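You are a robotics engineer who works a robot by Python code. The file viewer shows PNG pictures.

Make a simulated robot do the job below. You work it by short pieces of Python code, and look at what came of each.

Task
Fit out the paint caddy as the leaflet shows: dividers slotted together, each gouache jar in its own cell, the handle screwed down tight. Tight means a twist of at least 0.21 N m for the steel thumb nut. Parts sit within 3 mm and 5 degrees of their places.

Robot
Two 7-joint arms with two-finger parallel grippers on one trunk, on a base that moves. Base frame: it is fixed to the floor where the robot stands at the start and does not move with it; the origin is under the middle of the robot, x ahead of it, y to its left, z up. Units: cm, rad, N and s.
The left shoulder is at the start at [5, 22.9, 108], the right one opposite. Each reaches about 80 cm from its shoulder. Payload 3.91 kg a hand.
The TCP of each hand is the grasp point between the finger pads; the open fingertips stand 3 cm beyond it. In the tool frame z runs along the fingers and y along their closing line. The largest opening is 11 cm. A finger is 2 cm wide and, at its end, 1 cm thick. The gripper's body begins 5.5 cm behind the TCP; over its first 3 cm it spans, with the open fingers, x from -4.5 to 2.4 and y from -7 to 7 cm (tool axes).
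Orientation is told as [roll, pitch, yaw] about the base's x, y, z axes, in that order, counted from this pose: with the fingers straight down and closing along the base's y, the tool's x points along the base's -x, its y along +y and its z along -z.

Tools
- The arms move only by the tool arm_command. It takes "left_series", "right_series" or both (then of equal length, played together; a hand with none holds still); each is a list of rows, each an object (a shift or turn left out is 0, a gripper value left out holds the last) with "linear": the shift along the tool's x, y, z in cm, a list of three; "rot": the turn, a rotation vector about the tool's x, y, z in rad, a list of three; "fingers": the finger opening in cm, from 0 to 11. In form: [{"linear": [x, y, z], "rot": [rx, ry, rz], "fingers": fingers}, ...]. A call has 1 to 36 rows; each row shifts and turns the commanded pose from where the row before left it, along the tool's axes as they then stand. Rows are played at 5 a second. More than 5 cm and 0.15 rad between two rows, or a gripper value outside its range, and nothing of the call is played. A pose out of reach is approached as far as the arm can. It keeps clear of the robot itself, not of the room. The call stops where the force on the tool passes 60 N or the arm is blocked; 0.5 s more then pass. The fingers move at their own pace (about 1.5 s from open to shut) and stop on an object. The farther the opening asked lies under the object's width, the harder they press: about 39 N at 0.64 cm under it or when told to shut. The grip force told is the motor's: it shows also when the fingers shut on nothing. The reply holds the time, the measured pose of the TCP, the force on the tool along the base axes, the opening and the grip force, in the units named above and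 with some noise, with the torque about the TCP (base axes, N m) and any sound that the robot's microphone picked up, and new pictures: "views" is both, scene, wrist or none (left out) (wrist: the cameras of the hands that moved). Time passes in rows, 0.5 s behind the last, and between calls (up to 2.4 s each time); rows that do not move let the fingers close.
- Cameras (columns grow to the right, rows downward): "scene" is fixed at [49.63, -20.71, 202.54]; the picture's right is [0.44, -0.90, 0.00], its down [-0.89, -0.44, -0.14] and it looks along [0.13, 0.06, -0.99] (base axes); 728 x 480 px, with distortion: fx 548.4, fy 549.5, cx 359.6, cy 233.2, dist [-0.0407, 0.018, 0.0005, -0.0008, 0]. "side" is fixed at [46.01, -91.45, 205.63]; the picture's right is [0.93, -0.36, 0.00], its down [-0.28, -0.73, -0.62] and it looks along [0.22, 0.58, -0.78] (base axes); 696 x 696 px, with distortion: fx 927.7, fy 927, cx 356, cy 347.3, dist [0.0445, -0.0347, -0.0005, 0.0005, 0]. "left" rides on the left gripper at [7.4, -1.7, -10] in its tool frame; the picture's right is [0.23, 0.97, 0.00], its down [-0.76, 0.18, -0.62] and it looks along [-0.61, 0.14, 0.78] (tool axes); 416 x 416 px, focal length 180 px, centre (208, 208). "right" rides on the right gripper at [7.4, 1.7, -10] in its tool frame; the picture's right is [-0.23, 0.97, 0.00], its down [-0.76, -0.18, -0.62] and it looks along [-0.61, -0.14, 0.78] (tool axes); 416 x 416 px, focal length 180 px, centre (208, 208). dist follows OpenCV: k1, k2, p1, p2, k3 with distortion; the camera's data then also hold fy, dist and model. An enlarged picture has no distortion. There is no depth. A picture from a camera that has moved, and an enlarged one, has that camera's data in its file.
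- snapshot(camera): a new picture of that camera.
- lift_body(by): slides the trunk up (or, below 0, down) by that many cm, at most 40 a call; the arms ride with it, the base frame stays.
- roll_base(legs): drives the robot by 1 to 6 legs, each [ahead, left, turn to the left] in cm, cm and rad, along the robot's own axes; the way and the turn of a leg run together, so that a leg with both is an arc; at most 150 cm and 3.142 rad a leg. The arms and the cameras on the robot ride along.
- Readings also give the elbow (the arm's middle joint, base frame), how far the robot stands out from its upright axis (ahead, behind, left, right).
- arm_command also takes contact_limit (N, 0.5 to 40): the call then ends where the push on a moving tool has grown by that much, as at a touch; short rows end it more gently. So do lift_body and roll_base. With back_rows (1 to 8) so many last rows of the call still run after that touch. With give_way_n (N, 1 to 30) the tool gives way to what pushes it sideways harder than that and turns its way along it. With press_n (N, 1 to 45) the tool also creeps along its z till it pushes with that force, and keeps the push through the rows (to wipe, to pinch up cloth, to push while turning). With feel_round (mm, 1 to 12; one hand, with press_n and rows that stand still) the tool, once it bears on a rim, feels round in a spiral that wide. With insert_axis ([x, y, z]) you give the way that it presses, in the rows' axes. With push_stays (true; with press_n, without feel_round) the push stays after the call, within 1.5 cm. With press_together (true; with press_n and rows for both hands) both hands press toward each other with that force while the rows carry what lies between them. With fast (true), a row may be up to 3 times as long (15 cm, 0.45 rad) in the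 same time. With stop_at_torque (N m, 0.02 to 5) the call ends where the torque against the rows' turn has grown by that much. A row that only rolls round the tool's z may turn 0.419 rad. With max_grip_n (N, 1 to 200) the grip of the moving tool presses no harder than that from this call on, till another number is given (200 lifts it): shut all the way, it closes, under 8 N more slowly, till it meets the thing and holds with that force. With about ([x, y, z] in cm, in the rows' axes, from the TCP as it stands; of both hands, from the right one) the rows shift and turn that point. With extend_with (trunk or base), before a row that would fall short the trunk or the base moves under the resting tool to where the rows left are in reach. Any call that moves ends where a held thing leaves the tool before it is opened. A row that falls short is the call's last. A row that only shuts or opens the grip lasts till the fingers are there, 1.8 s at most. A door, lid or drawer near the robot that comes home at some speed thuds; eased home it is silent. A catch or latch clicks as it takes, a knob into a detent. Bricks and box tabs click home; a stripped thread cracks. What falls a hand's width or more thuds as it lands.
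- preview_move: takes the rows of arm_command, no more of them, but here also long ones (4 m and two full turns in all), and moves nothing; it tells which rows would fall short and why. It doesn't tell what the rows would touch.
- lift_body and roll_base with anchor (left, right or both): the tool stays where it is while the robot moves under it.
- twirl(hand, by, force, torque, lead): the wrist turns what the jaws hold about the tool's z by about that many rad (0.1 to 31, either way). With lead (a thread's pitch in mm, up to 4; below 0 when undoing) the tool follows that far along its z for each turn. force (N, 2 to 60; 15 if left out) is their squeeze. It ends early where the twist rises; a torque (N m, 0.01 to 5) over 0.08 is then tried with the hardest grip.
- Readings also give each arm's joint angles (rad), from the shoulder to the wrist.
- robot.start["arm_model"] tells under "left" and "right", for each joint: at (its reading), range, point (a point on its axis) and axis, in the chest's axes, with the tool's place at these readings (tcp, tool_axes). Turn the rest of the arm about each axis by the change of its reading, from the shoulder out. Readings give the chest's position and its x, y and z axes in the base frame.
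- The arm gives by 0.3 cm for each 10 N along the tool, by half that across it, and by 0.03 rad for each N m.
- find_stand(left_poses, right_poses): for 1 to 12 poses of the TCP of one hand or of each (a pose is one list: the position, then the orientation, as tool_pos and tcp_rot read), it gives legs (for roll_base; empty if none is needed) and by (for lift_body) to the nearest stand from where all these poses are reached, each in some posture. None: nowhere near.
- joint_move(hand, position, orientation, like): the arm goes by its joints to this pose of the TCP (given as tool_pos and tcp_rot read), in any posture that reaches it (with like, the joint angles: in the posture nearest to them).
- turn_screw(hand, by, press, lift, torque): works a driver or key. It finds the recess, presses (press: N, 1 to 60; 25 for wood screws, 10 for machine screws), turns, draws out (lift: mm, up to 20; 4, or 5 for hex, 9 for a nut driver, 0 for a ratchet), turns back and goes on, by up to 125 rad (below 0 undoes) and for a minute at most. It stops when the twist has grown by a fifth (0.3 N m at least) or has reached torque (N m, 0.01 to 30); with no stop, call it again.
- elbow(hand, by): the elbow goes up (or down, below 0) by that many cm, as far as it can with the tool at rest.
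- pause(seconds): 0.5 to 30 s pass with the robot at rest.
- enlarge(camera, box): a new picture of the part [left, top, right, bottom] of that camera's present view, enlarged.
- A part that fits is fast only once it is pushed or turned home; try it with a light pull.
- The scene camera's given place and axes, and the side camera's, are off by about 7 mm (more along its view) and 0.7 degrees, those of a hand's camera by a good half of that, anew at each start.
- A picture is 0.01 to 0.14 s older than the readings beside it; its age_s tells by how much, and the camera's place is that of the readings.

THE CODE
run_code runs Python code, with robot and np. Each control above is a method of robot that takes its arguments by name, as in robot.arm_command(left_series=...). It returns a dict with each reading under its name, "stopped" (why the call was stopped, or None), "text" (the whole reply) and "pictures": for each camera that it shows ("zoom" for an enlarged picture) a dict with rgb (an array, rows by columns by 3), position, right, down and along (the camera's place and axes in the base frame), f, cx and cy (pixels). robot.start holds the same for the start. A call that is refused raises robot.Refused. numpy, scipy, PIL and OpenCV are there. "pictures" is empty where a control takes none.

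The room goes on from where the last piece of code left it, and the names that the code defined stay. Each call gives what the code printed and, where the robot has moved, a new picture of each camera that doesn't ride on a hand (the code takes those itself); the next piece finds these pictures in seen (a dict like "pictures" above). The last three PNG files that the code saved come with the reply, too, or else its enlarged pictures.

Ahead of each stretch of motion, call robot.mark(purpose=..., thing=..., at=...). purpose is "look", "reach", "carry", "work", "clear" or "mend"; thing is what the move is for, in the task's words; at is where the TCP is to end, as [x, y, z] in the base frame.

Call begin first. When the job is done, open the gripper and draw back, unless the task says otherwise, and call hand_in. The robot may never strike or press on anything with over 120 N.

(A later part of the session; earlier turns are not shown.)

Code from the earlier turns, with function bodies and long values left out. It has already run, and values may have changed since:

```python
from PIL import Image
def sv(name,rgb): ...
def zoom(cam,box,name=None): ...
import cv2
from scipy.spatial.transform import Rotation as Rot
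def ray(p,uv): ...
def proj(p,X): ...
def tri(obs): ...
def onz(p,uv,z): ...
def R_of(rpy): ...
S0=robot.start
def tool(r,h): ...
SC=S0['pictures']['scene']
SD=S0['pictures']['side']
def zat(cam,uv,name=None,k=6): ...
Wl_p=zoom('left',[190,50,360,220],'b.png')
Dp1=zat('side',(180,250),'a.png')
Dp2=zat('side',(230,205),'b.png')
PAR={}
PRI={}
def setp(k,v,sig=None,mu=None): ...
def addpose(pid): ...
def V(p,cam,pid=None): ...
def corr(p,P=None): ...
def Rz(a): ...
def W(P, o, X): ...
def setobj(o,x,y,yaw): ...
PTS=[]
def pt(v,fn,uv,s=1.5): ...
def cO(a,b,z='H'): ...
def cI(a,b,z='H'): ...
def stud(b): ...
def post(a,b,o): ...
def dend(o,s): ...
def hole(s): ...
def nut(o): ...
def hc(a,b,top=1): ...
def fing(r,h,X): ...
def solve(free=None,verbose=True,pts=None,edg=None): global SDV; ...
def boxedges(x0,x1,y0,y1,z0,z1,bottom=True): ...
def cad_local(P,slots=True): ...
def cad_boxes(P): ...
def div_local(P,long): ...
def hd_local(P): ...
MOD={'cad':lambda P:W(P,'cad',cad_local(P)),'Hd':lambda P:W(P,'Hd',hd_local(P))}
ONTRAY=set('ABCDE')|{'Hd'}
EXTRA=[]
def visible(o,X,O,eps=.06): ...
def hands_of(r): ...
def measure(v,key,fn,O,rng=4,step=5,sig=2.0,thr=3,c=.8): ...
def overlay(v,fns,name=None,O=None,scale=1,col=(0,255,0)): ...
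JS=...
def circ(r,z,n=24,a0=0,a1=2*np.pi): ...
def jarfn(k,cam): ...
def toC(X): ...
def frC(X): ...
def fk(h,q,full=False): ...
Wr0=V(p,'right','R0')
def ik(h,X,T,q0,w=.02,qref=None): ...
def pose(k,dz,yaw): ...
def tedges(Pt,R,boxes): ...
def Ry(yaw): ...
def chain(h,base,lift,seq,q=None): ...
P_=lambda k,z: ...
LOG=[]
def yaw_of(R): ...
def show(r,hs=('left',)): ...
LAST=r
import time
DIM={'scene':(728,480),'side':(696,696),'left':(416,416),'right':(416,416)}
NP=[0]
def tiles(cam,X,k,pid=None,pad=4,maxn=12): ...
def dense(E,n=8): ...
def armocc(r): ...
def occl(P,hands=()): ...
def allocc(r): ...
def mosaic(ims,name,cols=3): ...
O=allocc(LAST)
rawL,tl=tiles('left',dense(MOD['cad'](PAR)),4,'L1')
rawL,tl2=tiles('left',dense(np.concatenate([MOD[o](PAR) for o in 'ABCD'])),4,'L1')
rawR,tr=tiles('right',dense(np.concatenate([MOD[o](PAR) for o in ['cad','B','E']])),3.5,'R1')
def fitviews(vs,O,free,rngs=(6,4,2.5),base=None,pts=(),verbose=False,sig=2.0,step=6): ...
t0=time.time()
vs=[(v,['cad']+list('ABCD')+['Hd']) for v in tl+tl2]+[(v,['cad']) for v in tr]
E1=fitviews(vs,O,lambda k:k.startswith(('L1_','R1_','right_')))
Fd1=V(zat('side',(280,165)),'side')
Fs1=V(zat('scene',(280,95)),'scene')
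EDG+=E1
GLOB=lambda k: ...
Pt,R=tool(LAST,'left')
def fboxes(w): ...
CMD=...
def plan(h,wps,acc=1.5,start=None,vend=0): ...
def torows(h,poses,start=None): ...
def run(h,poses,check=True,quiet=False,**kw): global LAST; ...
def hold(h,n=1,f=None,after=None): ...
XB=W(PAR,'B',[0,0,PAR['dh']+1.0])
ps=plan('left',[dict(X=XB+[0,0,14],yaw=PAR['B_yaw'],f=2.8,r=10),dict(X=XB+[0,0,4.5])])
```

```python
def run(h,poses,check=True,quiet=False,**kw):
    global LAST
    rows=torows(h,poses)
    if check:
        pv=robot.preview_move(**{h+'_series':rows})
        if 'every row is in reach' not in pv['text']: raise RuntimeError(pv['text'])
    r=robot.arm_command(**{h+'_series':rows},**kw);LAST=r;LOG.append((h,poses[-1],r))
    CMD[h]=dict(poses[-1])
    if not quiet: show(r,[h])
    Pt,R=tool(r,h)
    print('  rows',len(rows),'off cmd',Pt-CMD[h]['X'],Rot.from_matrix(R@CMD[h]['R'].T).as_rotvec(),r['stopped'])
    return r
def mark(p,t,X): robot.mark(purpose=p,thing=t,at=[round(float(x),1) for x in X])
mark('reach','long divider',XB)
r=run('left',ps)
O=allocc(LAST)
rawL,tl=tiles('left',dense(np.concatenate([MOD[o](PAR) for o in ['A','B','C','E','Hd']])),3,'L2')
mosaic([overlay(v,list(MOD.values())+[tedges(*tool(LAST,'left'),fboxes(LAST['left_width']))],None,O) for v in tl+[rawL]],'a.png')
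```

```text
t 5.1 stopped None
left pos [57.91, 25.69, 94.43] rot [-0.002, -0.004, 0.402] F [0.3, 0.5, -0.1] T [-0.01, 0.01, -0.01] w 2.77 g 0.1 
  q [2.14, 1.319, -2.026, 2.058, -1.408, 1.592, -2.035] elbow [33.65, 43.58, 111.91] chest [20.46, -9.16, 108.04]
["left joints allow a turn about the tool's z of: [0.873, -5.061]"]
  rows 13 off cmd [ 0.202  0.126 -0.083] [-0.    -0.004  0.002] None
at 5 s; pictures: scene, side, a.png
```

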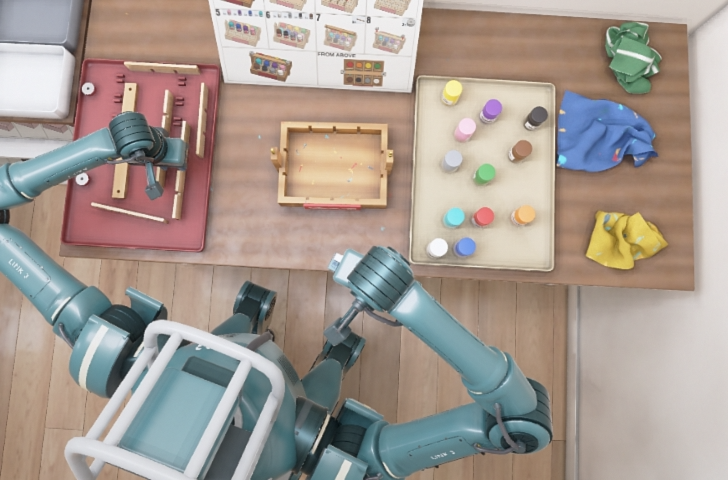

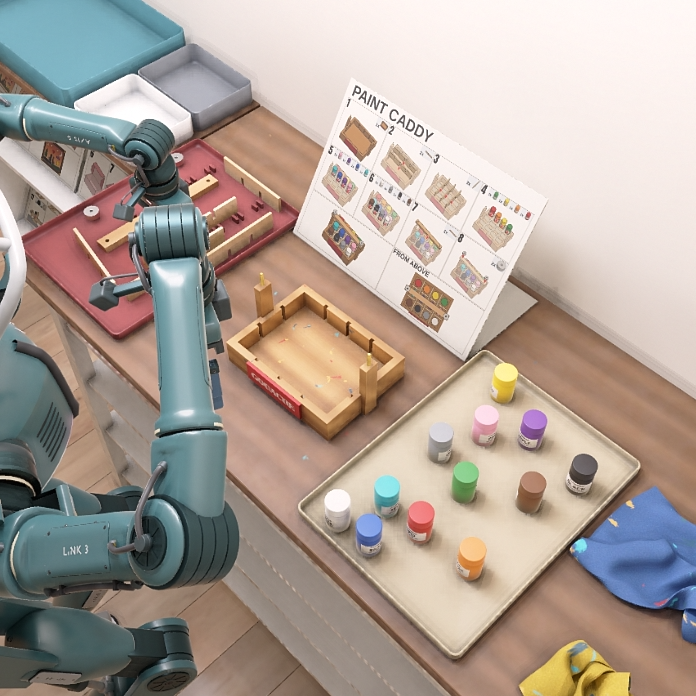

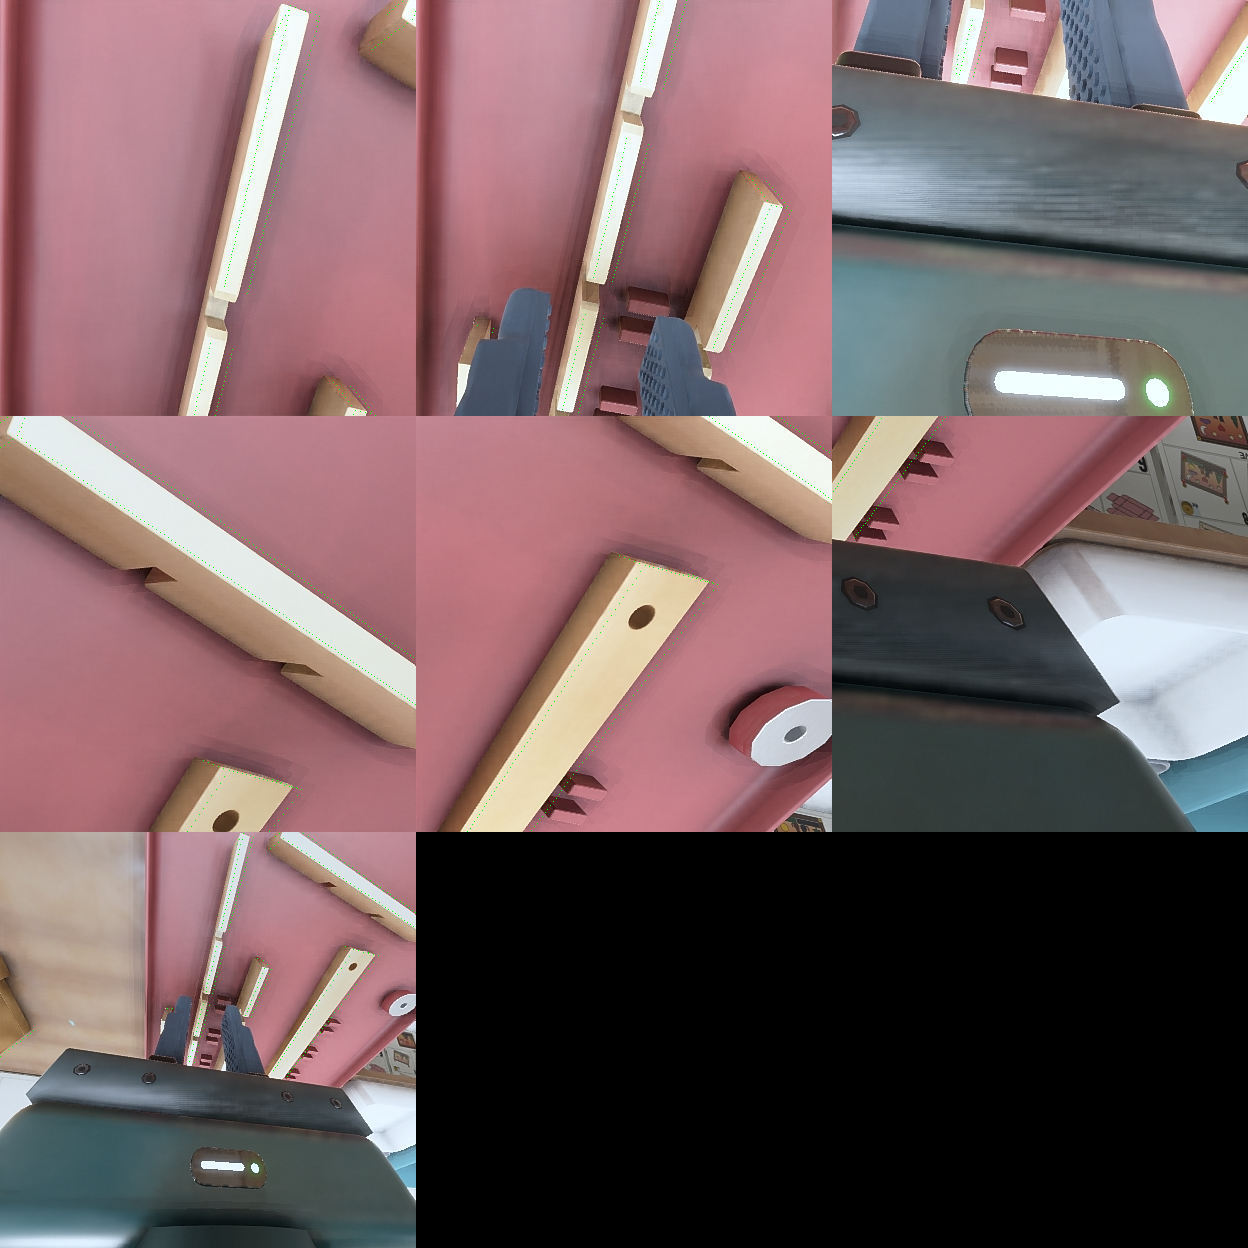

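```python
class Rec(dict):
    def __init__(s,d): super().__init__(d);s.used=set()
    def __getitem__(s,k): s.used.add(k);return super().__getitem__(k)
def resid(P,pts,edg,lin=()):
    cache={};out=[np.zeros(0)];mc={}
    def cv(v):
        if id(v) not in cache: cache[id(v)]=corr(v,P)
        return cache[id(v)]
    for v,f,uv,s in pts: out.append((proj(cv(v),f(P))-uv)/s)
    for e in edg:
        if e['key'] not in mc: mc[e['key']]=e['fn'](P)
        E=mc[e['key']];X=E[e['i'],0]*(1-e['s'][:,None])+E[e['i'],1]*e['s'][:,None]
        d=((proj(cv(e['v']),X)-e['q'])*e['n']).sum(1)
        out.append(np.sign(d)*np.sqrt(np.log1p((d/e['c'])**2))*e['c']/e['sig'])
    for f in lin: out.append(np.atleast_1d(f(P)))
    return np.concatenate(out)
KEYS=[];COV=np.zeros((0,0))
def sync():
    global COV
    for k in PAR:
        if k not in KEYS:
            KEYS.append(k);n=len(KEYS);C=np.zeros((n,n));C[:-1,:-1]=COV;C[-1,-1]=min(PRI[k][1],2)**2;COV=C
def loosen(k,s):
    sync();i=KEYS.index(k);COV[i,i]+=s*s
def reset(k,v,s):
    PAR[k]=float(v);PRI[k]=(v,s);sync();i=KEYS.index(k);COV[i,:]=0;COV[:,i]=0;COV[i,i]=s*s
def sd(k): sync();i=KEYS.index(k);return np.sqrt(COV[i,i])
def ekf(getdata,nit=3,commit=True):
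    global COV
    sync();x0=np.array([PAR[k] for k in KEYS])
    for it in range(nit):
        pts,edg,lin=getdata(it)
        rec=Rec(PAR);resid(rec,pts,edg,lin);u=[i for i,k in enumerate(KEYS) if k in rec.used]
        Si=np.linalg.inv(COV[np.ix_(u,u)]);G=COV[:,u]@Si
        for sub in range(3):
            r0=resid(PAR,pts,edg,lin);J=np.zeros((len(r0),len(u)))
            for j,i in enumerate(u):
                P=dict(PAR);P[KEYS[i]]+=1e-5;J[:,j]=(resid(P,pts,edg,lin)-r0)/1e-5
            dc=np.array([PAR[KEYS[i]] for i in u])-x0[u];A=J.T@J+Si
            d=np.linalg.solve(A,J.T@(J@dc-r0));PAR.update(zip(KEYS,x0+G@d))
    r0=resid(PAR,pts,edg,lin)
    print(f'  fit n={len(r0)} rms={np.sqrt(np.mean(r0**2)):.2f} prior chi2={d@Si@d:.1f}')
    if commit: COV=COV+G@(np.linalg.inv(A)-COV[np.ix_(u,u)])@G.T;COV=(COV+COV.T)/2
    return edg
def edata(vs,O,rngs,pts=(),lin=(),sig=2.5,step=7):
    def g(it):
        E=[];rng=rngs[it]
        for v,objs in vs:
            for o in objs:
                e=measure(v,o,MOD[o],O[o] if isinstance(O,dict) else O,rng=rng,thr=4,c=max(1,rng/2),step=step,sig=sig)
                if e: E.append(e)
        return list(pts),E,list(lin)
    return g
def pr(*pre): print(' '.join(f'{k}={PAR[k]:.3f}({sd(k):.3f})' for k in PAR if k.startswith(pre)))
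gk=[k for k in PAR if GLOB(k)];rr=solve(free=GLOB,verbose=False);KEYS=list(gk);COV=np.linalg.inv(rr.jac.T@rr.jac);sync()
Pt,R=tool(LAST,'left');print('cam vs reading',(rawL['position']-Pt)@R, np.array(rawL['along'])@R, np.array(rawL['right'])@R)
for rw,rd,h in [(Wl_p,S0,'left'),(Wr0,S0,'right')]:
    Pt,R=tool(rd,h);print((rw['position']-Pt)@R,np.array(rw['along'])@R, np.array(rw['right'])@R)
ekf(edata([(v,['A','B','E','Hd']) for v in tl],O,(11,6,3,2.5),pts=[(tl[4],hole(-1),np.array([226.,200.5]),2),(tl[4],nut('N2'),np.array([379.,318.5]),2)]),4)
pr('left_','L2_','B_','zt','dh','nh')
mosaic([overlay(v,list(MOD.values())+[tedges(*tool(LAST,'left'),fboxes(LAST['left_width']))],None,O) for v in [tl[0],tl[1],tl[4]]],'a.png')
```

```text
cam vs reading [ 7.512 -1.808 -9.917] [-0.606  0.142  0.783] [0.229 0.974 0.   ]
[ 7.4   -1.73  -9.902] [-0.607  0.142  0.782] [0.228 0.974 0.001]
[  7.093   1.626 -10.088] [-0.607 -0.143  0.782] [-0.226  0.974  0.002]
  fit n=487 rms=0.09 prior chi2=5.0
left_t0=0.129(0.130) left_r0=-0.003(0.001) left_t1=0.188(0.112) left_r1=0.002(0.002) left_t2=-0.268(0.167) left_r2=0.009(0.002) zt=85.044(0.198) ztray=85.380(0.200) dh=3.549(0.050) nh=1.522(0.149) B_x=57.778(0.102) B_y=25.622(0.147) B_yaw=0.399(0.002) L2_t0=0.098(0.055) L2_r0=-0.000(0.001) L2_t1=0.069(0.059) L2_r1=0.001(0.001) L2_t2=-0.028(0.066) L2_r2=0.000(0.001)
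at 5 s; pictures: a.png
```

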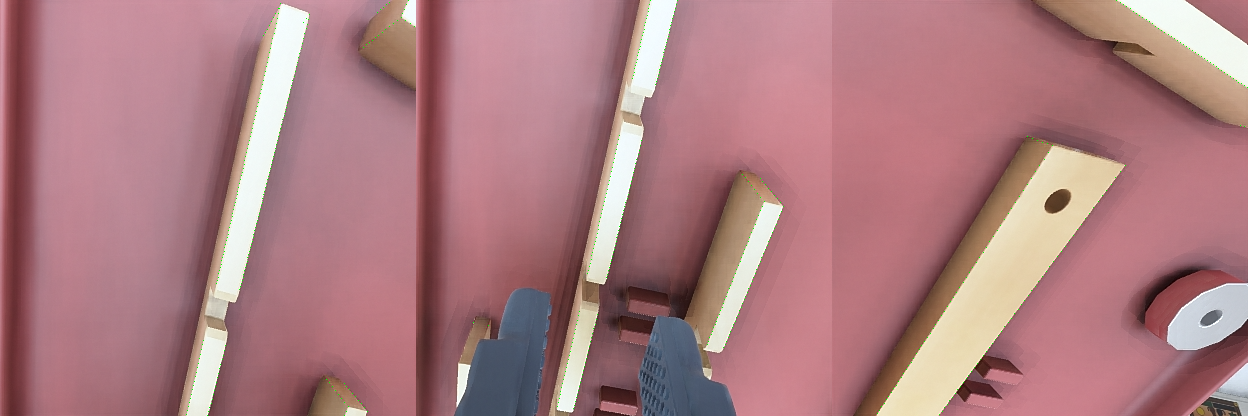

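```python
def mount(h):
    s=1 if h=='left' else -1
    al=np.array([-.6067,.1422*s,.7821]);al/=np.linalg.norm(al);ri=np.array([.2282*s,.9736,0]);ri-=al*(ri@al);ri/=np.linalg.norm(ri)
    return np.array([7.4,-1.73*s,-10]),np.stack([ri,np.cross(al,ri),al],1)
def toolp(raw,P=None):
    P=P or PAR;d=raw['pid'];m,Rm=mount(raw['cam'])
    R=np.stack([raw['right'],raw['down'],raw['along']],1).astype(float);o=np.array(raw['position'],float)
    t=np.array([P[f'{d}_t{i}'] for i in range(3)]);w=np.array([P[f'{d}_r{i}'] for i in range(3)])
    Rt=R@cv2.Rodrigues(w)[0]@Rm.T;U,_,Vt=np.linalg.svd(Rt);Rt=U@Vt
    return o+R@t-Rt@m,Rt
def readlin(raw,r):
    Pt,R=tool(r,raw['cam'])
    def f(P):
        X,T=toolp(raw,P);return np.concatenate([(X-Pt)/.1,cv2.Rodrigues(T@R.T)[0].ravel()/.002])
    return f
def anchor(h,X,R):
    c=CMD[h];y=c.get('yaw',yaw_of(c['R']));print('  anchor by',X-c['X'],Rot.from_matrix(R@c['R'].T).as_rotvec())
    c['X']=np.array(X,float);c['R']=R;c['yaw']=y+(yaw_of(R)-y+np.pi)%(2*np.pi)-np.pi
ekf(lambda it:([],[],[readlin(rawL,LAST)]),1)
anchor('left',*toolp(rawL))
XB=W(PAR,'B',[0,0,PAR['dh']+1.0]);print(XB,CMD['left']['X'])
ps=plan('left',[dict(X=XB+[0,0,2.5],yaw=PAR['B_yaw'],tilt=(0,0),r=1.5,v=2),dict(X=XB,v=1.5)]);ps+=hold('left',1,0.,ps[-1])
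mark('reach','long divider',XB)
r=run('left',ps)
```

```text
fit n=6 rms=0.38 prior chi2=0.3
  anchor by [ 0.119  0.117 -0.101] [-0.    -0.004  0.003]
[57.789 25.65  89.902] [57.828 25.681 94.412]
t 7.0 stopped None
left pos [57.86, 25.71, 90.1] rot [-0.001, -0.001, 0.395] F [-0.6, -0.4, -0.7] T [0.02, -0.02, 0.0] w 0.55 g 38.6 
  q [2.105, 1.318, -2.135, 2.072, -1.48, 1.471, -2.04] elbow [33.74, 43.72, 111.42] chest [20.38, -9.09, 107.85]
["left joints allow a turn about the tool's z of: [0.873, -5.061]"]
  rows 5 off cmd [0.071 0.06  0.198] [-0.001 -0.001 -0.004] None
at 7 s; pictures: scene, side
```

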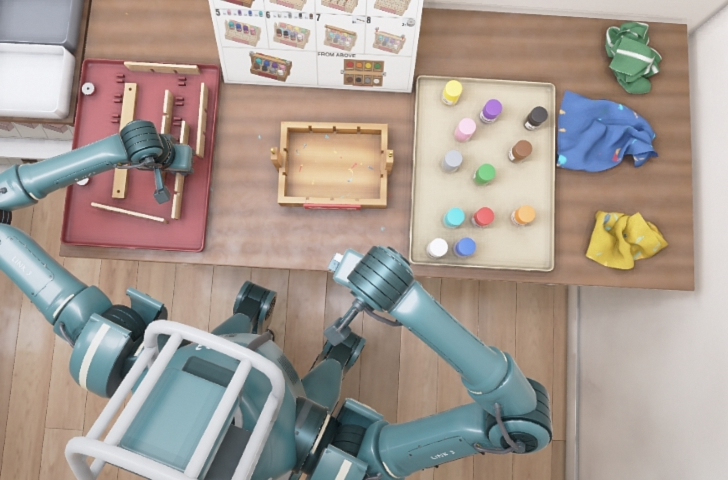

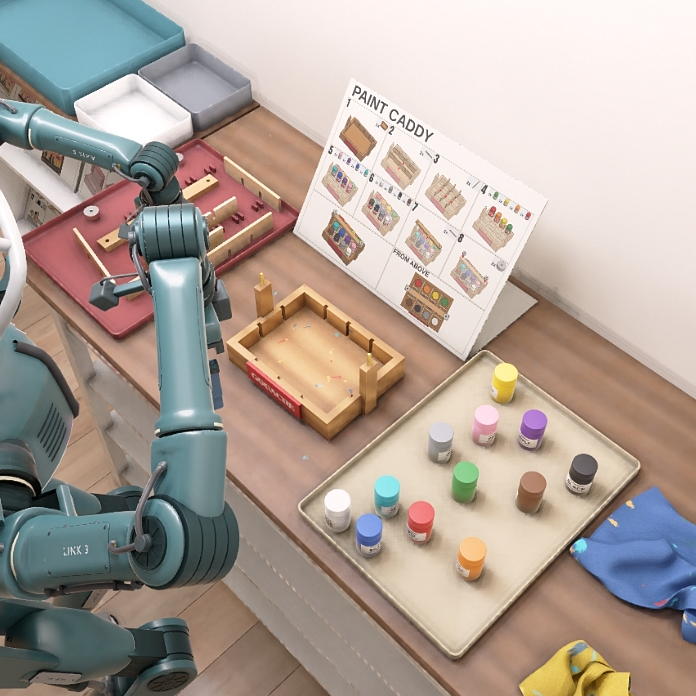

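```python
reset('nc',.52,.1);reset('nw',.7,.1);reset('nd',1.8,.2)
def div_local(P,long):
    L=P['dL'] if long else P['dS'];h=P['dh'];t=P['dt']/2;p=P['pit'];E=[];w=P['nw']/2
    for s in(-1,1):
        if long:
            xs=[-L]+[c*p+e*.65 for c in(-1,0,1) for e in(-1,1)]+[L]
            for j in range(4): E.append([(xs[2*j],s*t,h),(xs[2*j+1],s*t,h)])
            for c in(-1,0,1):
                E.append([(c*p+s*P['nc'],-t*.7,h),(c*p+s*P['nc'],t*.7,h)])
                for k in(-1,1):E.append([(c*p+k*w,s*t,h-1.6),(c*p+k*w,s*t,h-.4)])
        else:
            E.append([(-L,s*t,h),(L,s*t,h)])
            for c in(-.5,.5):
                for k in(-1,1):E.append([(c*p+k*w,s*t,.4),(c*p+k*w,s*t,1.6)])
        E.append([(s*L,-t,h),(s*L,t,h)])
        for k in(-1,1): E.append([(k*L,s*t,.7),(k*L,s*t,h)])
    return np.array(E,float)
O0=occl(PAR,hands_of(S0))
ekf(edata([(v,['B','A']) for v in tl[:2]],O,(5,3,2.5)),3,commit=False);ekf(edata([(Dp1,['A','B','C']),(Dp2,['A','C','D'])],O0,(3,2.5),sig=5),2)
pr('nc','nw')
ONTRAY.discard('B')
def held_init(o,X,R):
    c=W(PAR,o,[0,0,PAR['dh'] if o!='Hd' else PAR['hh']]);d=(c-X)@R;print('  in hand',d)
    reset('h_x',d[0],.2);reset('h_z',d[2],.15);reset('h_y',0,.015 if o!='Hd' else .03);reset('h_p',0,.01);reset('h_w',0,.002);reset('h_r',0,.004)
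def heldT(P):
    return np.array([P['h_x'],P['h_y'],P['h_z']]),cv2.Rodrigues(np.array([P['h_r'],P['h_p'],P['h_w']]))[0]@np.diag([-1.,1,-1])
def heldpose(raw,P=None):
    P=P or PAR;X,R=toolp(raw,P);c,Rh=heldT(P);return X+R@c,R@Rh   # top centre, axes
def heldfn(o,raw):
    def f(P):
        c,R=heldpose(raw,P);E=hd_local(P)-[0,0,P['hh']] if o=='Hd' else div_local(P,o in 'AB')-[0,0,P['dh']]
        return E@R.T+c
    return f
held_init('B',CMD['left']['X']+[.03,.03,.08],CMD['left']['R'])
X0=CMD['left']['X'];cy=PAR['cad_yaw'];hov=frC([2.6,0,PAR['H']+.7+PAR['dh']+PAR['h_z']])
ps=plan('left',[dict(X=X0+[0,0,5.5],r=1.5,v=3),dict(X=[X0[0]+3,X0[1]-5,106.5],yaw=.62,r=6),dict(X=[hov[0],hov[1],106.5],yaw=cy+np.pi/2,r=5),dict(X=hov,v=3)])
for p in ps: print(toC(p['X']),round(p['yaw']-cy,2))
```

```text
fit n=264 rms=0.09 prior chi2=0.1
  fit n=985 rms=0.06 prior chi2=0.2
nw=0.700(0.040) nc=0.534(0.053)
  in hand [ 0.021 -0.026  1.088]
[-1.803 33.057  5.855] -0.04
[-1.803 33.057  8.236] -0.04
[-1.749 32.511 11.42 ] -0.02
[-1.567 30.696 14.911] 0.05
[-1.385 28.925 18.034] 0.12
[-1.113 26.619 20.479] 0.22
[-0.813 24.339 21.434] 0.33
[-0.486 21.997 21.492] 0.45
[-0.116 19.366 21.492] 0.58
[ 0.253 16.734 21.492] 0.72
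[ 0.622 14.103 21.492] 0.85
[ 0.991 11.471 21.492] 0.99
[ 1.36   8.84  21.492] 1.12
[ 1.729  6.209 21.492] 1.25
[ 2.087  3.654 21.492] 1.38
[ 2.393  1.477 21.026] 1.5
[ 2.586  0.099 18.131] 1.57
[ 2.6  -0.   15.14] 1.57
[ 2.6   -0.    12.512] 1.57
[ 2.6   -0.    10.862] 1.57
[ 2.6   -0.    10.214] 1.57
at 7 s; pictures: none, as the robot has not moved
```

```python
mark('carry','long divider',frC([2.6,0,6]))
r=run('left',ps)
def newpid(h): NP[0]+=1;return f'{h[0].upper()}x{NP[0]}'
def heldocc(o,raw):
    c,R=heldpose(raw)
    b=(-P_L(o),P_L(o),-PAR['dt']/2,PAR['dt']/2,-PAR['dh'],0) if o!='Hd' else (-PAR['hL'],PAR['hL'],-PAR['hw'],PAR['hw'],-PAR['hh'],0)
    return [(c,R,b)]
def P_L(o): return PAR['dL'] if o in 'AB' else PAR['dS']
def hoverlook(o,h='left'):
    pid=newpid(h);raw=V(robot.snapshot(camera=h)['pictures'][h],h,pid)
    ekf(lambda it:([],[],[readlin(raw,LAST)]),1)
    MOD['held']=heldfn(o,raw);O=allocc(LAST)+heldocc(o,raw)
    X=dense(np.concatenate([MOD['cad'](PAR),MOD['held'](PAR)]))
    vs={}
    for cam,k in[(h,2.8),('side',6),('scene',5)]:
        q=corr(raw) if cam==h else corr(SC if cam=='scene' else SD)
        vs[cam]=tiles(cam,X[visible(q['position'],X,O)],k,pid if cam==h else None,maxn=6)[1]
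    return raw,vs,O
raw,vs,O=hoverlook('B')
def showv(vs,O,keys=('cad','held')):
    for n,c in zip('abc',vs):
        if vs[c]: mosaic([overlay(v,[MOD[k] for k in keys],None,O) for v in vs[c]],n+'.png',3 if c in('left','right') else 2)
showv(vs,O)
```

```text
t 11.7 stopped None
left pos [75.77, -2.59, 95.24] rot [0.007, 0.002, 2.012] F [0.1, 0.1, -1.6] T [0.01, 0.03, 0.03] w 0.54 g 39.0 
  q [1.99, 0.168, -2.11, 1.147, -0.988, 1.358, -0.337] elbow [53.82, 17.69, 119.55] chest [20.37, -9.09, 107.81]
["left joints allow a turn about the tool's z of: [2.618, -3.491]"]
  rows 21 off cmd [-0.104 -0.22   0.017] [-0.005  0.005  0.   ] None
  fit n=6 rms=0.83 prior chi2=2.3
at 12 s; pictures: scene, side, a.png, b.png, c.png
```

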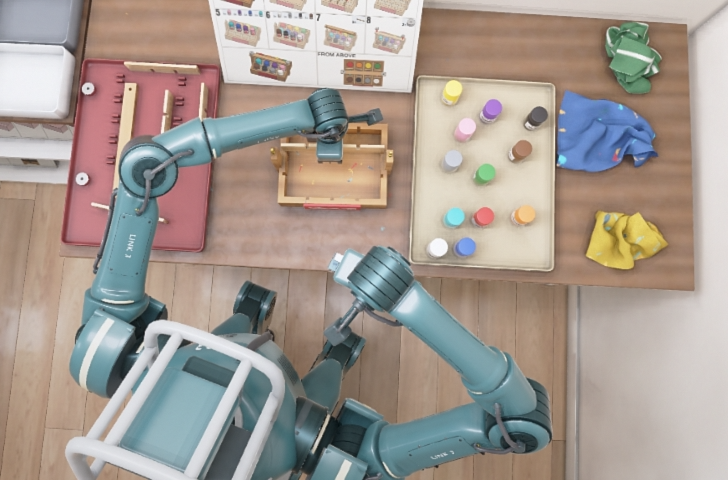

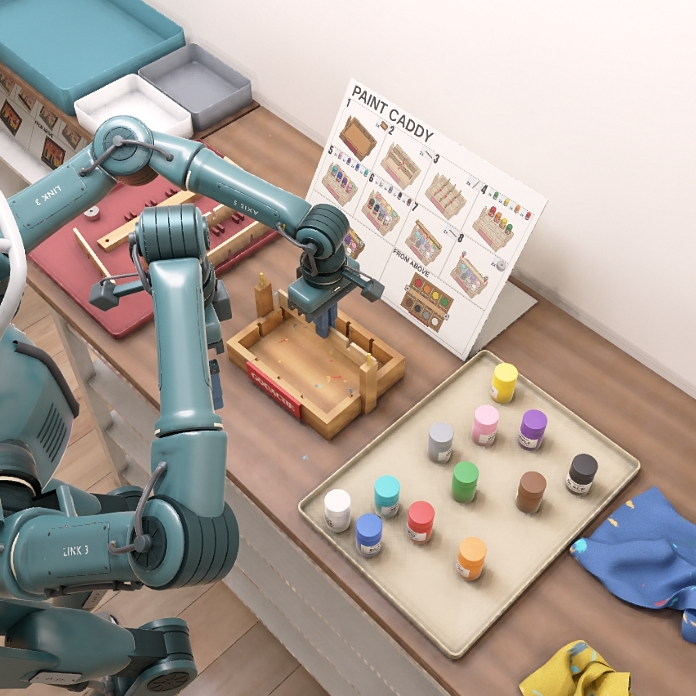

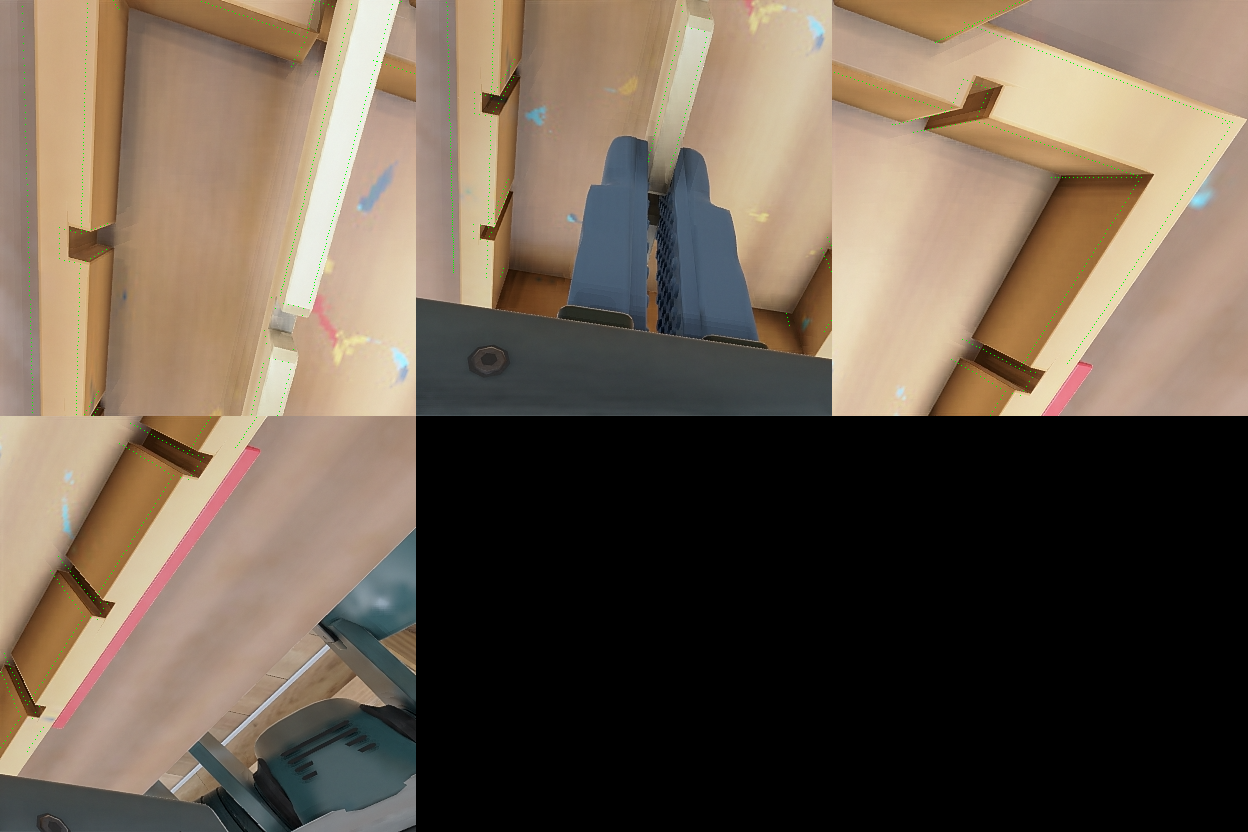

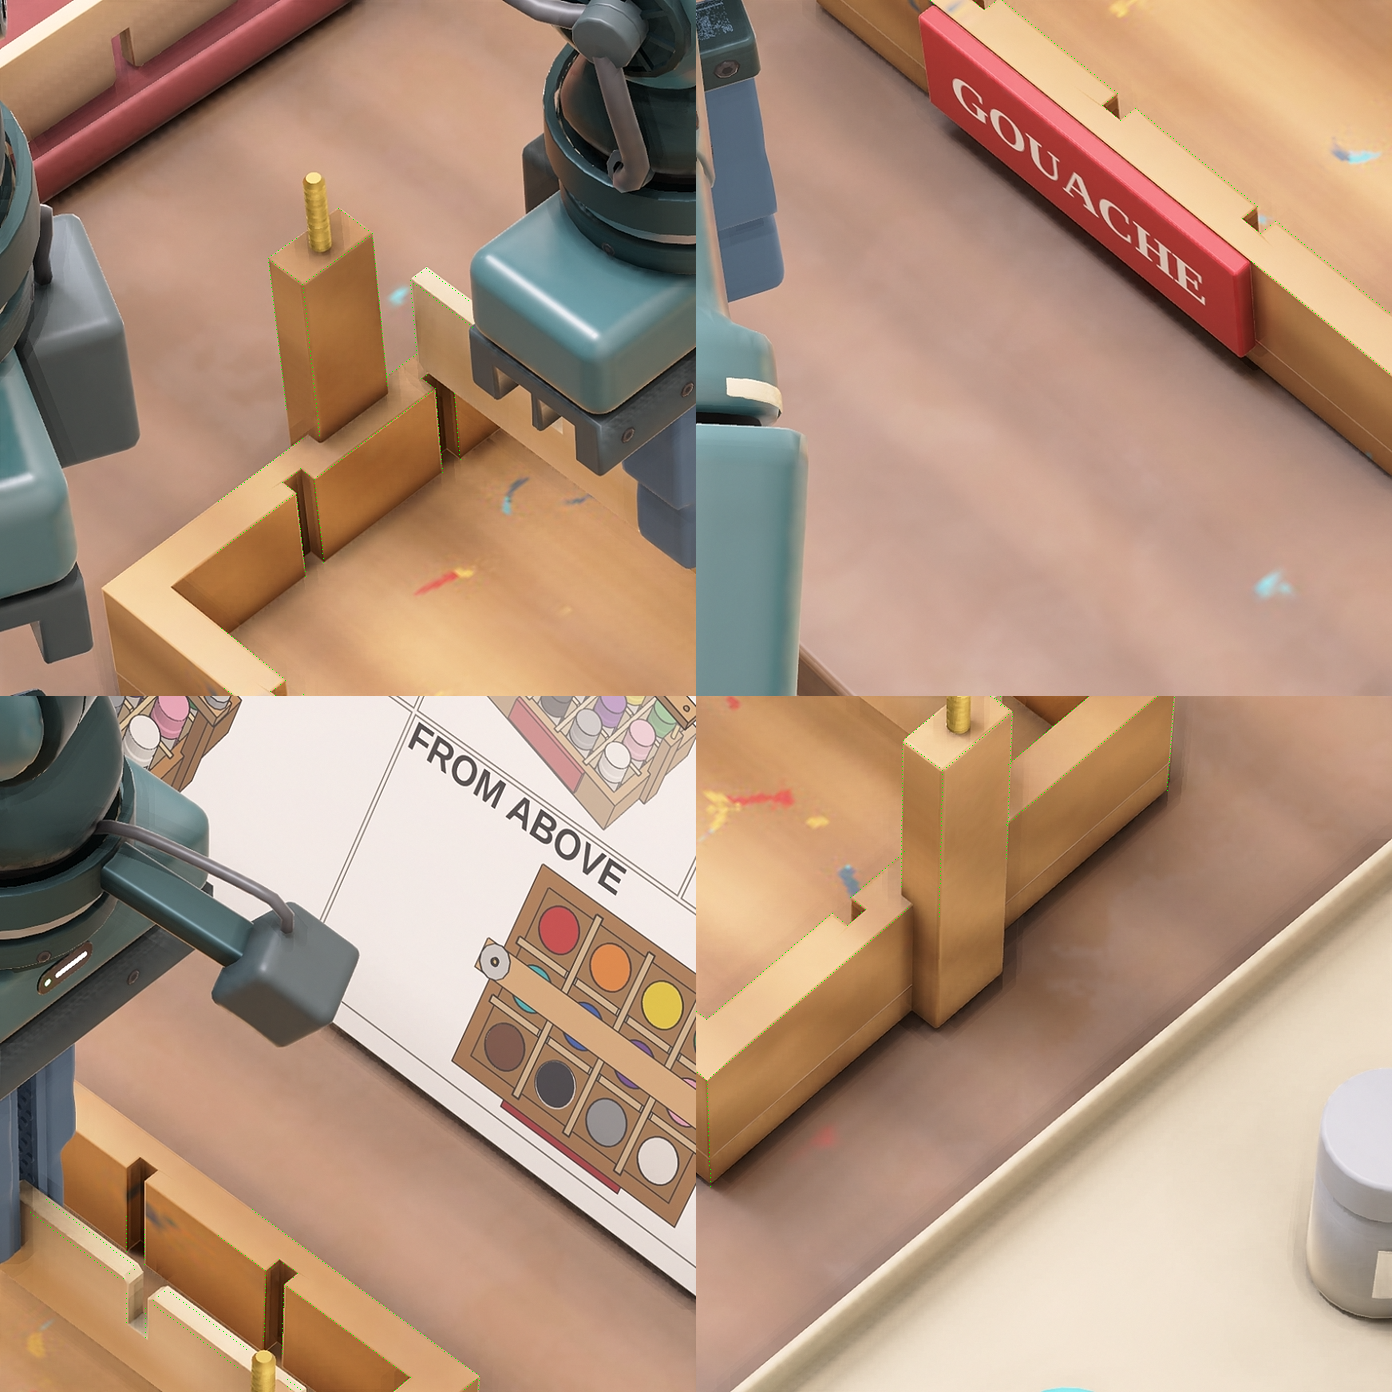

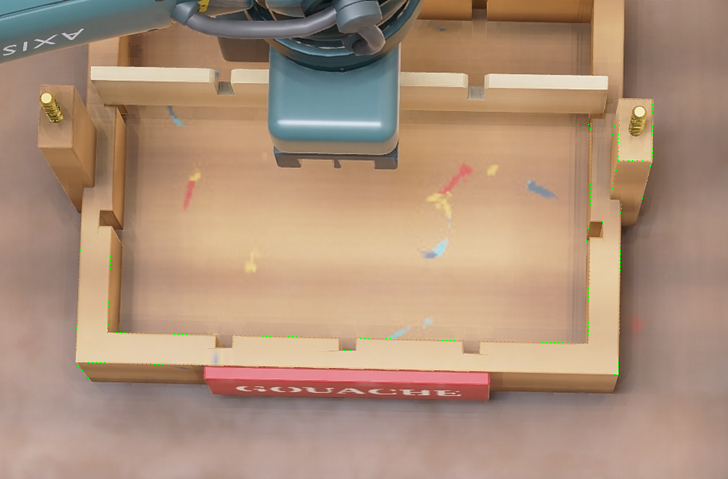

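```python
def armocc(r):
    O=[]
    for h in('left','right'):
        c=np.array(r['chest position']);Rb=np.array(r['chest axes']).T
        x,R,p,a=fk(h,r[h+'_joint angles'],True);p=p@Rb.T+c
        for A,B,rad in[(p[1],p[3],5.5),(p[3],p[5],3.7)]:
            z=(B-A)/np.linalg.norm(B-A);xx=np.cross(z,[0,0,1.]);xx/=np.linalg.norm(xx);O.append((A,np.stack([xx,np.cross(z,xx),z],1),(-rad,rad,-rad,rad,-4,np.linalg.norm(B-A)+3)))
        Pt,R=tool(r,h);s=1 if h=='left' else -1;O.append((Pt,R,(4,10,-1.7*s-1.8,-1.7*s+1.8,-14,-8.5)))
    return O
def occl(P,hands=()):
    O=[]
    for b in cad_boxes(P)+EXTRA: O.append((W(P,'cad',[0,0,0]),Rz(P['cad_yaw']),b))
    for o in ONTRAY:
        if o=='Hd': b=(-P['hL'],P['hL'],-P['hw'],P['hw'],0,P['hh'])
        else: L=P['dL'] if o in 'AB' else P['dS'];b=(-L,L,-P['dt']/2,P['dt']/2,0,P['dh'])
        O.append((W(P,o,[0,0,0]),Rz(P[o+'_yaw']),b))
    for Pt,R,w in hands:
        for s in(-1,1):
            y=sorted([s*(w/2-.15),s*(w/2+1.25)]);O.append((Pt,R,(-1.25,1.25,y[0],y[1],-1,3.25)))
            y=sorted([s*(w/2-.15),s*(w/2+1.85)]);O.append((Pt,R,(-1.4,1.4,y[0],y[1],-6.5,.4)))
        O.append((Pt,R,(-2.6,2.6,-5.3,5.3,-12,-5.3)));O.append((Pt,R,(-5,-2,-2.3,2.3,-13,-7.8)));O.append((Pt,R,(-3.6,3.6,-3.6,3.6,-22,-11)))
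    return O
O=allocc(LAST)+heldocc('B',raw)
def relreport(raw,tgt,tyaw):
    def g(P):
        c,R=heldpose(raw,P);Rc=Rz(P['cad_yaw']);d=(c-W(P,'cad',tgt))@Rc
        return np.concatenate([d,cv2.Rodrigues(Rc.T@R@Rz(tyaw).T)[0].ravel()])
    g0=g(PAR);J=np.zeros((6,len(KEYS)));rec=Rec(PAR);g(rec)
    for i,k in enumerate(KEYS):
        if k in rec.used: P=dict(PAR);P[k]+=1e-5;J[:,i]=(g(P)-g0)/1e-5
    print('  held vs place',np.array2string(g0,precision=4),'sd',np.array2string(np.sqrt(np.diag(J@COV@J.T)),precision=4));return g0
allv=[(v,['cad','held']) for c in vs for v in vs[c]]
ekf(edata([(v,['cad','held']) for v in vs['left']],O,(10,6,3)),3,commit=True) if False else None
def twofit(vs,O,h='left',keys=('cad','held'),r1=(10,6,3,2.5),r2=(0,0,3,2.5)):
    g1=edata([(v,keys) for v in vs[h]],O,r1);g2=edata([(v,keys) for c in vs if c!=h for v in vs[c]],O,r2,sig=2.5)
    return ekf(lambda it:([],g1(it)[1]+(g2(it)[1] if r2[it] else []),[]),len(r1))
E=twofit(vs,O)
pr('left_','h_','cad','zt',raw['pid']);relreport(raw,[2.6,0,PAR['H']],np.pi/2)
def showv(vs,O,keys=('cad','held')):
    for n,c in zip('abc',vs):
        if vs[c]: mosaic([overlay(v,[MOD[k] for k in keys],None,O) for v in vs[c]],n+'.png',3 if c in('left','right') else 2)
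mosaic([overlay(v,[MOD[k] for k in('cad','held')],None,O) for v in vs['left'][:3]],'a.png');overlay(vs['scene'][0],[MOD['cad'],MOD['held']],'b.png',O,1.6)
```

```text
fit n=1937 rms=0.21 prior chi2=8.4
left_t0=0.061(0.024) left_r0=-0.004(0.001) left_t1=0.165(0.069) left_r1=-0.001(0.001) left_t2=-0.252(0.090) left_r2=0.012(0.001) cad_x=73.464(0.044) cad_y=-3.605(0.047) cad_yaw=0.437(0.001) zt=85.083(0.110) ztray=85.409(0.116) h_x=0.030(0.049) h_z=1.082(0.098) h_y=-0.001(0.014) h_p=0.002(0.003) h_w=0.000(0.001) h_r=0.000(0.004) Lx1_t0=-0.013(0.046) Lx1_r0=-0.000(0.001) Lx1_t1=-0.087(0.054) Lx1_r1=0.001(0.001) Lx1_t2=-0.037(0.045) Lx1_r2=0.001(0.001)
  held vs place [-0.0882  0.0333  4.2411 -0.0052  0.0038  0.0025] sd [0.0112 0.0161 0.0476 0.0024 0.004  0.0011]
at 12 s; pictures: a.png, b.png
```

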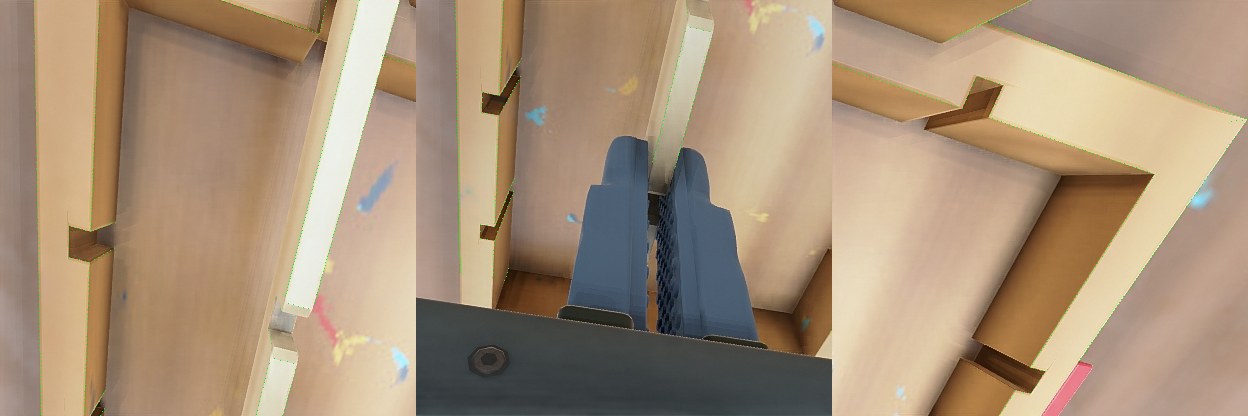

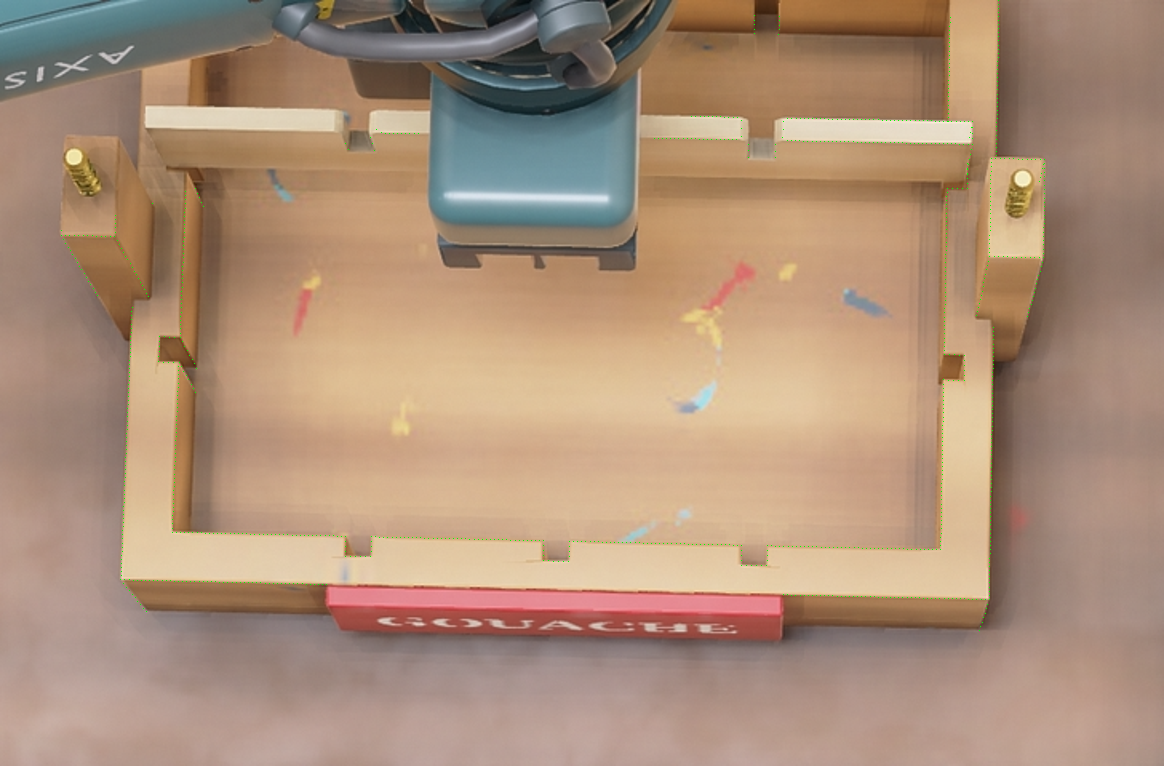

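```python
def placepose(tgt,tyaw):
    c,Rh=heldT(PAR);Rt=Rz(PAR['cad_yaw']+tyaw)@Rh.T;return frC(tgt)-Rt@c,Rt
def wp(X,R,h='left',**k):
    e=Rot.from_matrix(R@np.diag([-1.,1,-1])).as_euler('xyz');y=CMD[h]['yaw'];return dict(X=np.array(X),yaw=y+(e[2]-y+np.pi)%(2*np.pi)-np.pi,tilt=e[:2],**k)
def insert(raw,tgt,tyaw,thing,over=.35,lim=9,h='left'):
    anchor(h,*toolp(raw));Xt,Rt=placepose(tgt,tyaw);z0=CMD[h]['X'][2]
    w=wp(Xt,Rt,h);base=dict(R=Rt,f=CMD[h]['f'],yaw=w['yaw'])
    zs=[z0-.15,z0-.4]+list(np.linspace(z0-.4,Xt[2]-over,int(np.ceil((z0-.4-Xt[2]+over)/.42))+1)[1:])
    ps=[dict(base,X=np.array([Xt[0],Xt[1],z])) for z in zs]
    mark('work',thing,Xt);r=run(h,ps,contact_limit=lim)
    print('  height over place',r[h+'_tool_pos'][2]-Xt[2]);return r,Xt,Rt
r,Xt,Rt=insert(raw,[2.6,0,PAR['H']],np.pi/2,'long divider')
def quick(name='a.png'):
    a=zoom('side',[240,265,410,435]);b=zoom('scene',[263,110,403,215]);mosaic([Image.fromarray(a['rgb']),Image.fromarray(b['rgb'])],name);return V(a,'side'),V(b,'scene')
quick();
```

```text
anchor by [-0.16  -0.11   0.048] [-0.004  0.002 -0.001]
t 13.2 stopped stopped in row 5 (left hand): the force on the tool changed by as much as was asked; the commanded pose now lies on the row's line, as far along as the tool got
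left pos [75.94, -2.53, 94.52] rot [-0.005, -0.005, 2.011] F [-0.4, -0.8, 1.2] T [0.03, -0.01, 0.02] w 0.54 g 38.8 
  q [1.977, 0.162, -2.114, 1.143, -1.002, 1.353, -0.332] elbow [54.42, 17.18, 119.18] chest [20.36, -9.09, 107.8]
["left joints allow a turn about the tool's z of: [2.618, -3.491]", "stopped in row 5 (left hand): the force on the tool changed by as much as was asked; the commanded pose now lies on the row's line, as far along as the tool got"]
  rows 12 off cmd [ 0.133 -0.051  3.84 ] [ 0.005 -0.004  0.003] stopped in row 5 (left hand): the force on the tool changed by as much as was asked; the commanded pose now lies on the row's line, as far along as the tool got
  height over place 3.4898500937097765
at 13 s; pictures: scene, side, a.png
```

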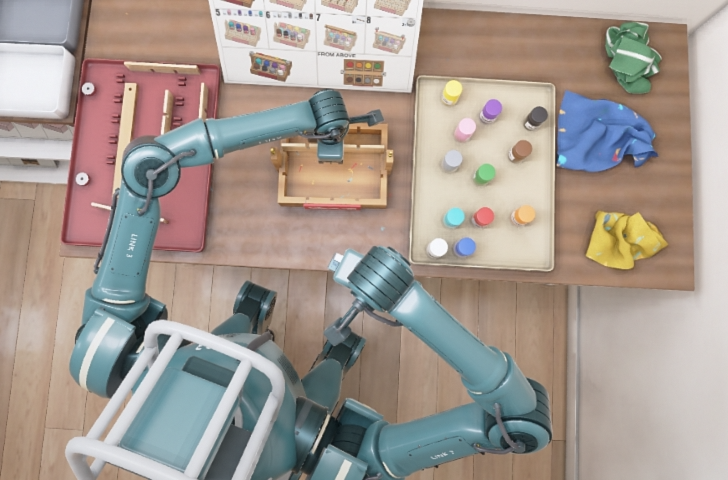

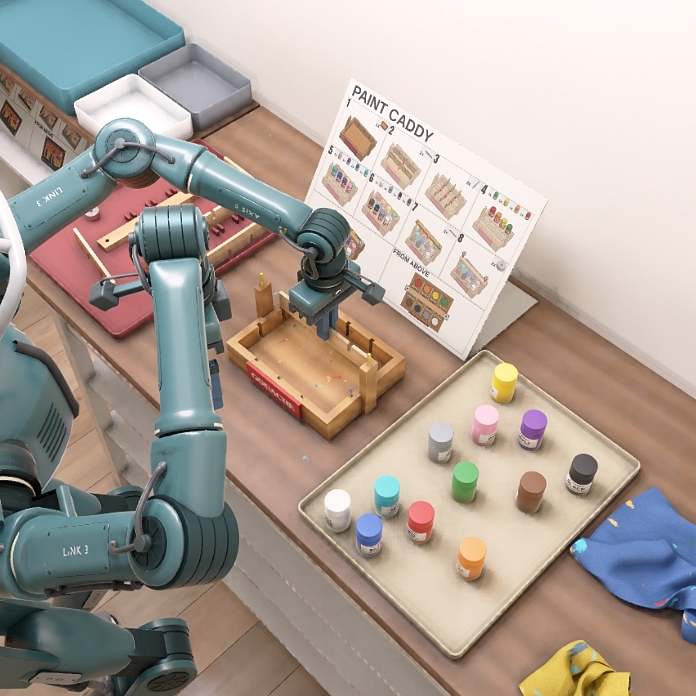

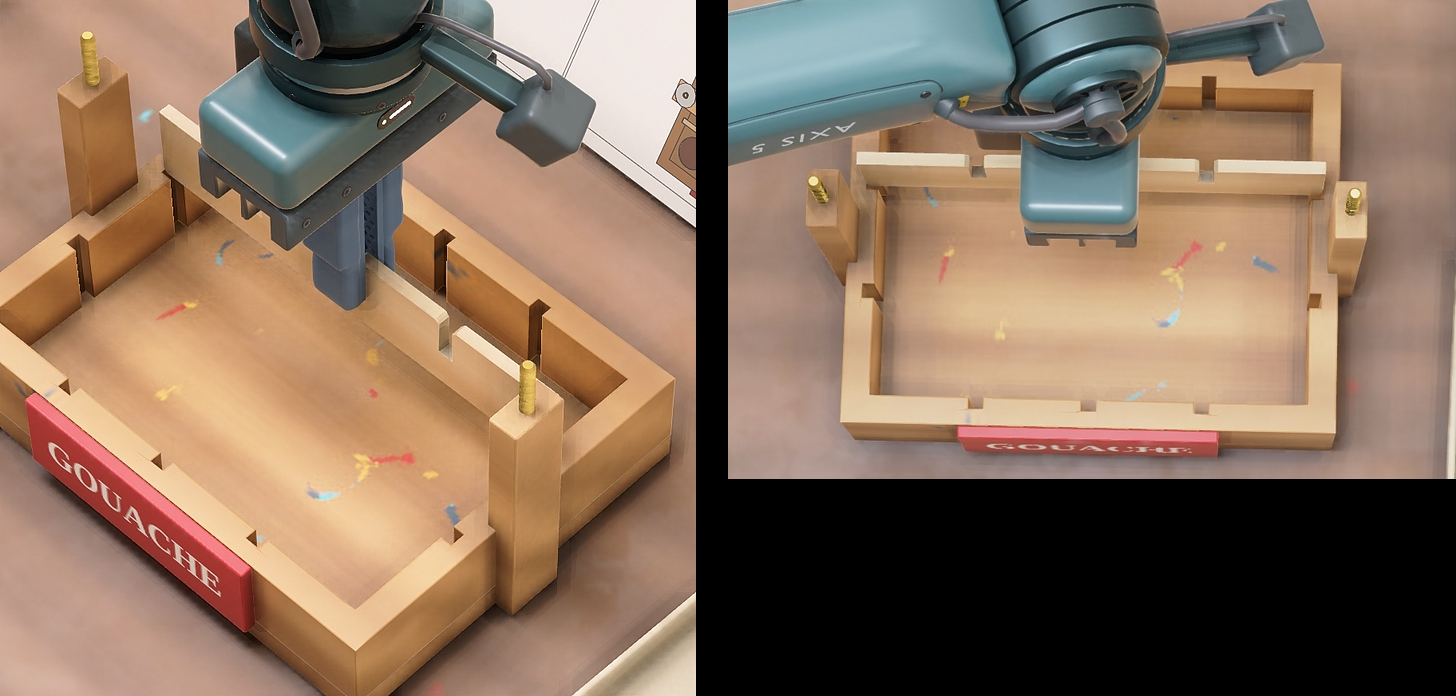

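```python
for k in('cad_x','cad_y'): loosen(k,.03)
loosen('cad_yaw',.002);loosen('h_p',.01);loosen('h_z',.03);loosen('h_x',.02)
raw,vs,O=hoverlook('B')
E=twofit(vs,O)
pr('left_','h_','cad','zt',raw['pid']);relreport(raw,[2.6,0,PAR['H']],np.pi/2);print(toolp(raw)[0],Xt)
a=V(zat('side',(280,310)),'side');b=V(zat('scene',(375,150),k=10),'scene');c=V(zat('scene',(285,150),k=10),'scene')
d=V(zoom('left',[170,0,280,110]),'left',raw['pid'])
mosaic([overlay(v,[MOD[k] for k in('cad','held')],None,O) for v in (b,c)],'a.png');sv('b.png',a['rgb']);overlay(d,[MOD['cad'],MOD['held']],'c.png',O,2)
```

```text
fit n=6 rms=0.43 prior chi2=0.7
  fit n=2037 rms=0.21 prior chi2=7.1
left_t0=0.064(0.022) left_r0=-0.004(0.001) left_t1=0.174(0.066) left_r1=-0.001(0.001) left_t2=-0.245(0.088) left_r2=0.014(0.001) cad_x=73.468(0.036) cad_y=-3.607(0.044) cad_yaw=0.436(0.001) zt=85.043(0.108) ztray=85.374(0.114) h_x=0.015(0.045) h_z=1.074(0.098) h_y=0.002(0.014) h_p=0.004(0.003) h_w=0.002(0.001) h_r=0.001(0.004) Lx2_t0=0.063(0.039) Lx2_r0=0.000(0.001) Lx2_t1=0.016(0.042) Lx2_r1=0.000(0.001) Lx2_t2=-0.123(0.037) Lx2_r2=0.001(0.001)
  held vs place [ 0.0797  0.0026  3.6004  0.0005 -0.0059  0.0025] sd [0.0101 0.0143 0.0462 0.0024 0.004  0.0009]
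[75.889 -2.466 94.583] [75.807 -2.479 91.03 ]
at 13 s; pictures: a.png, b.png, c.png
```

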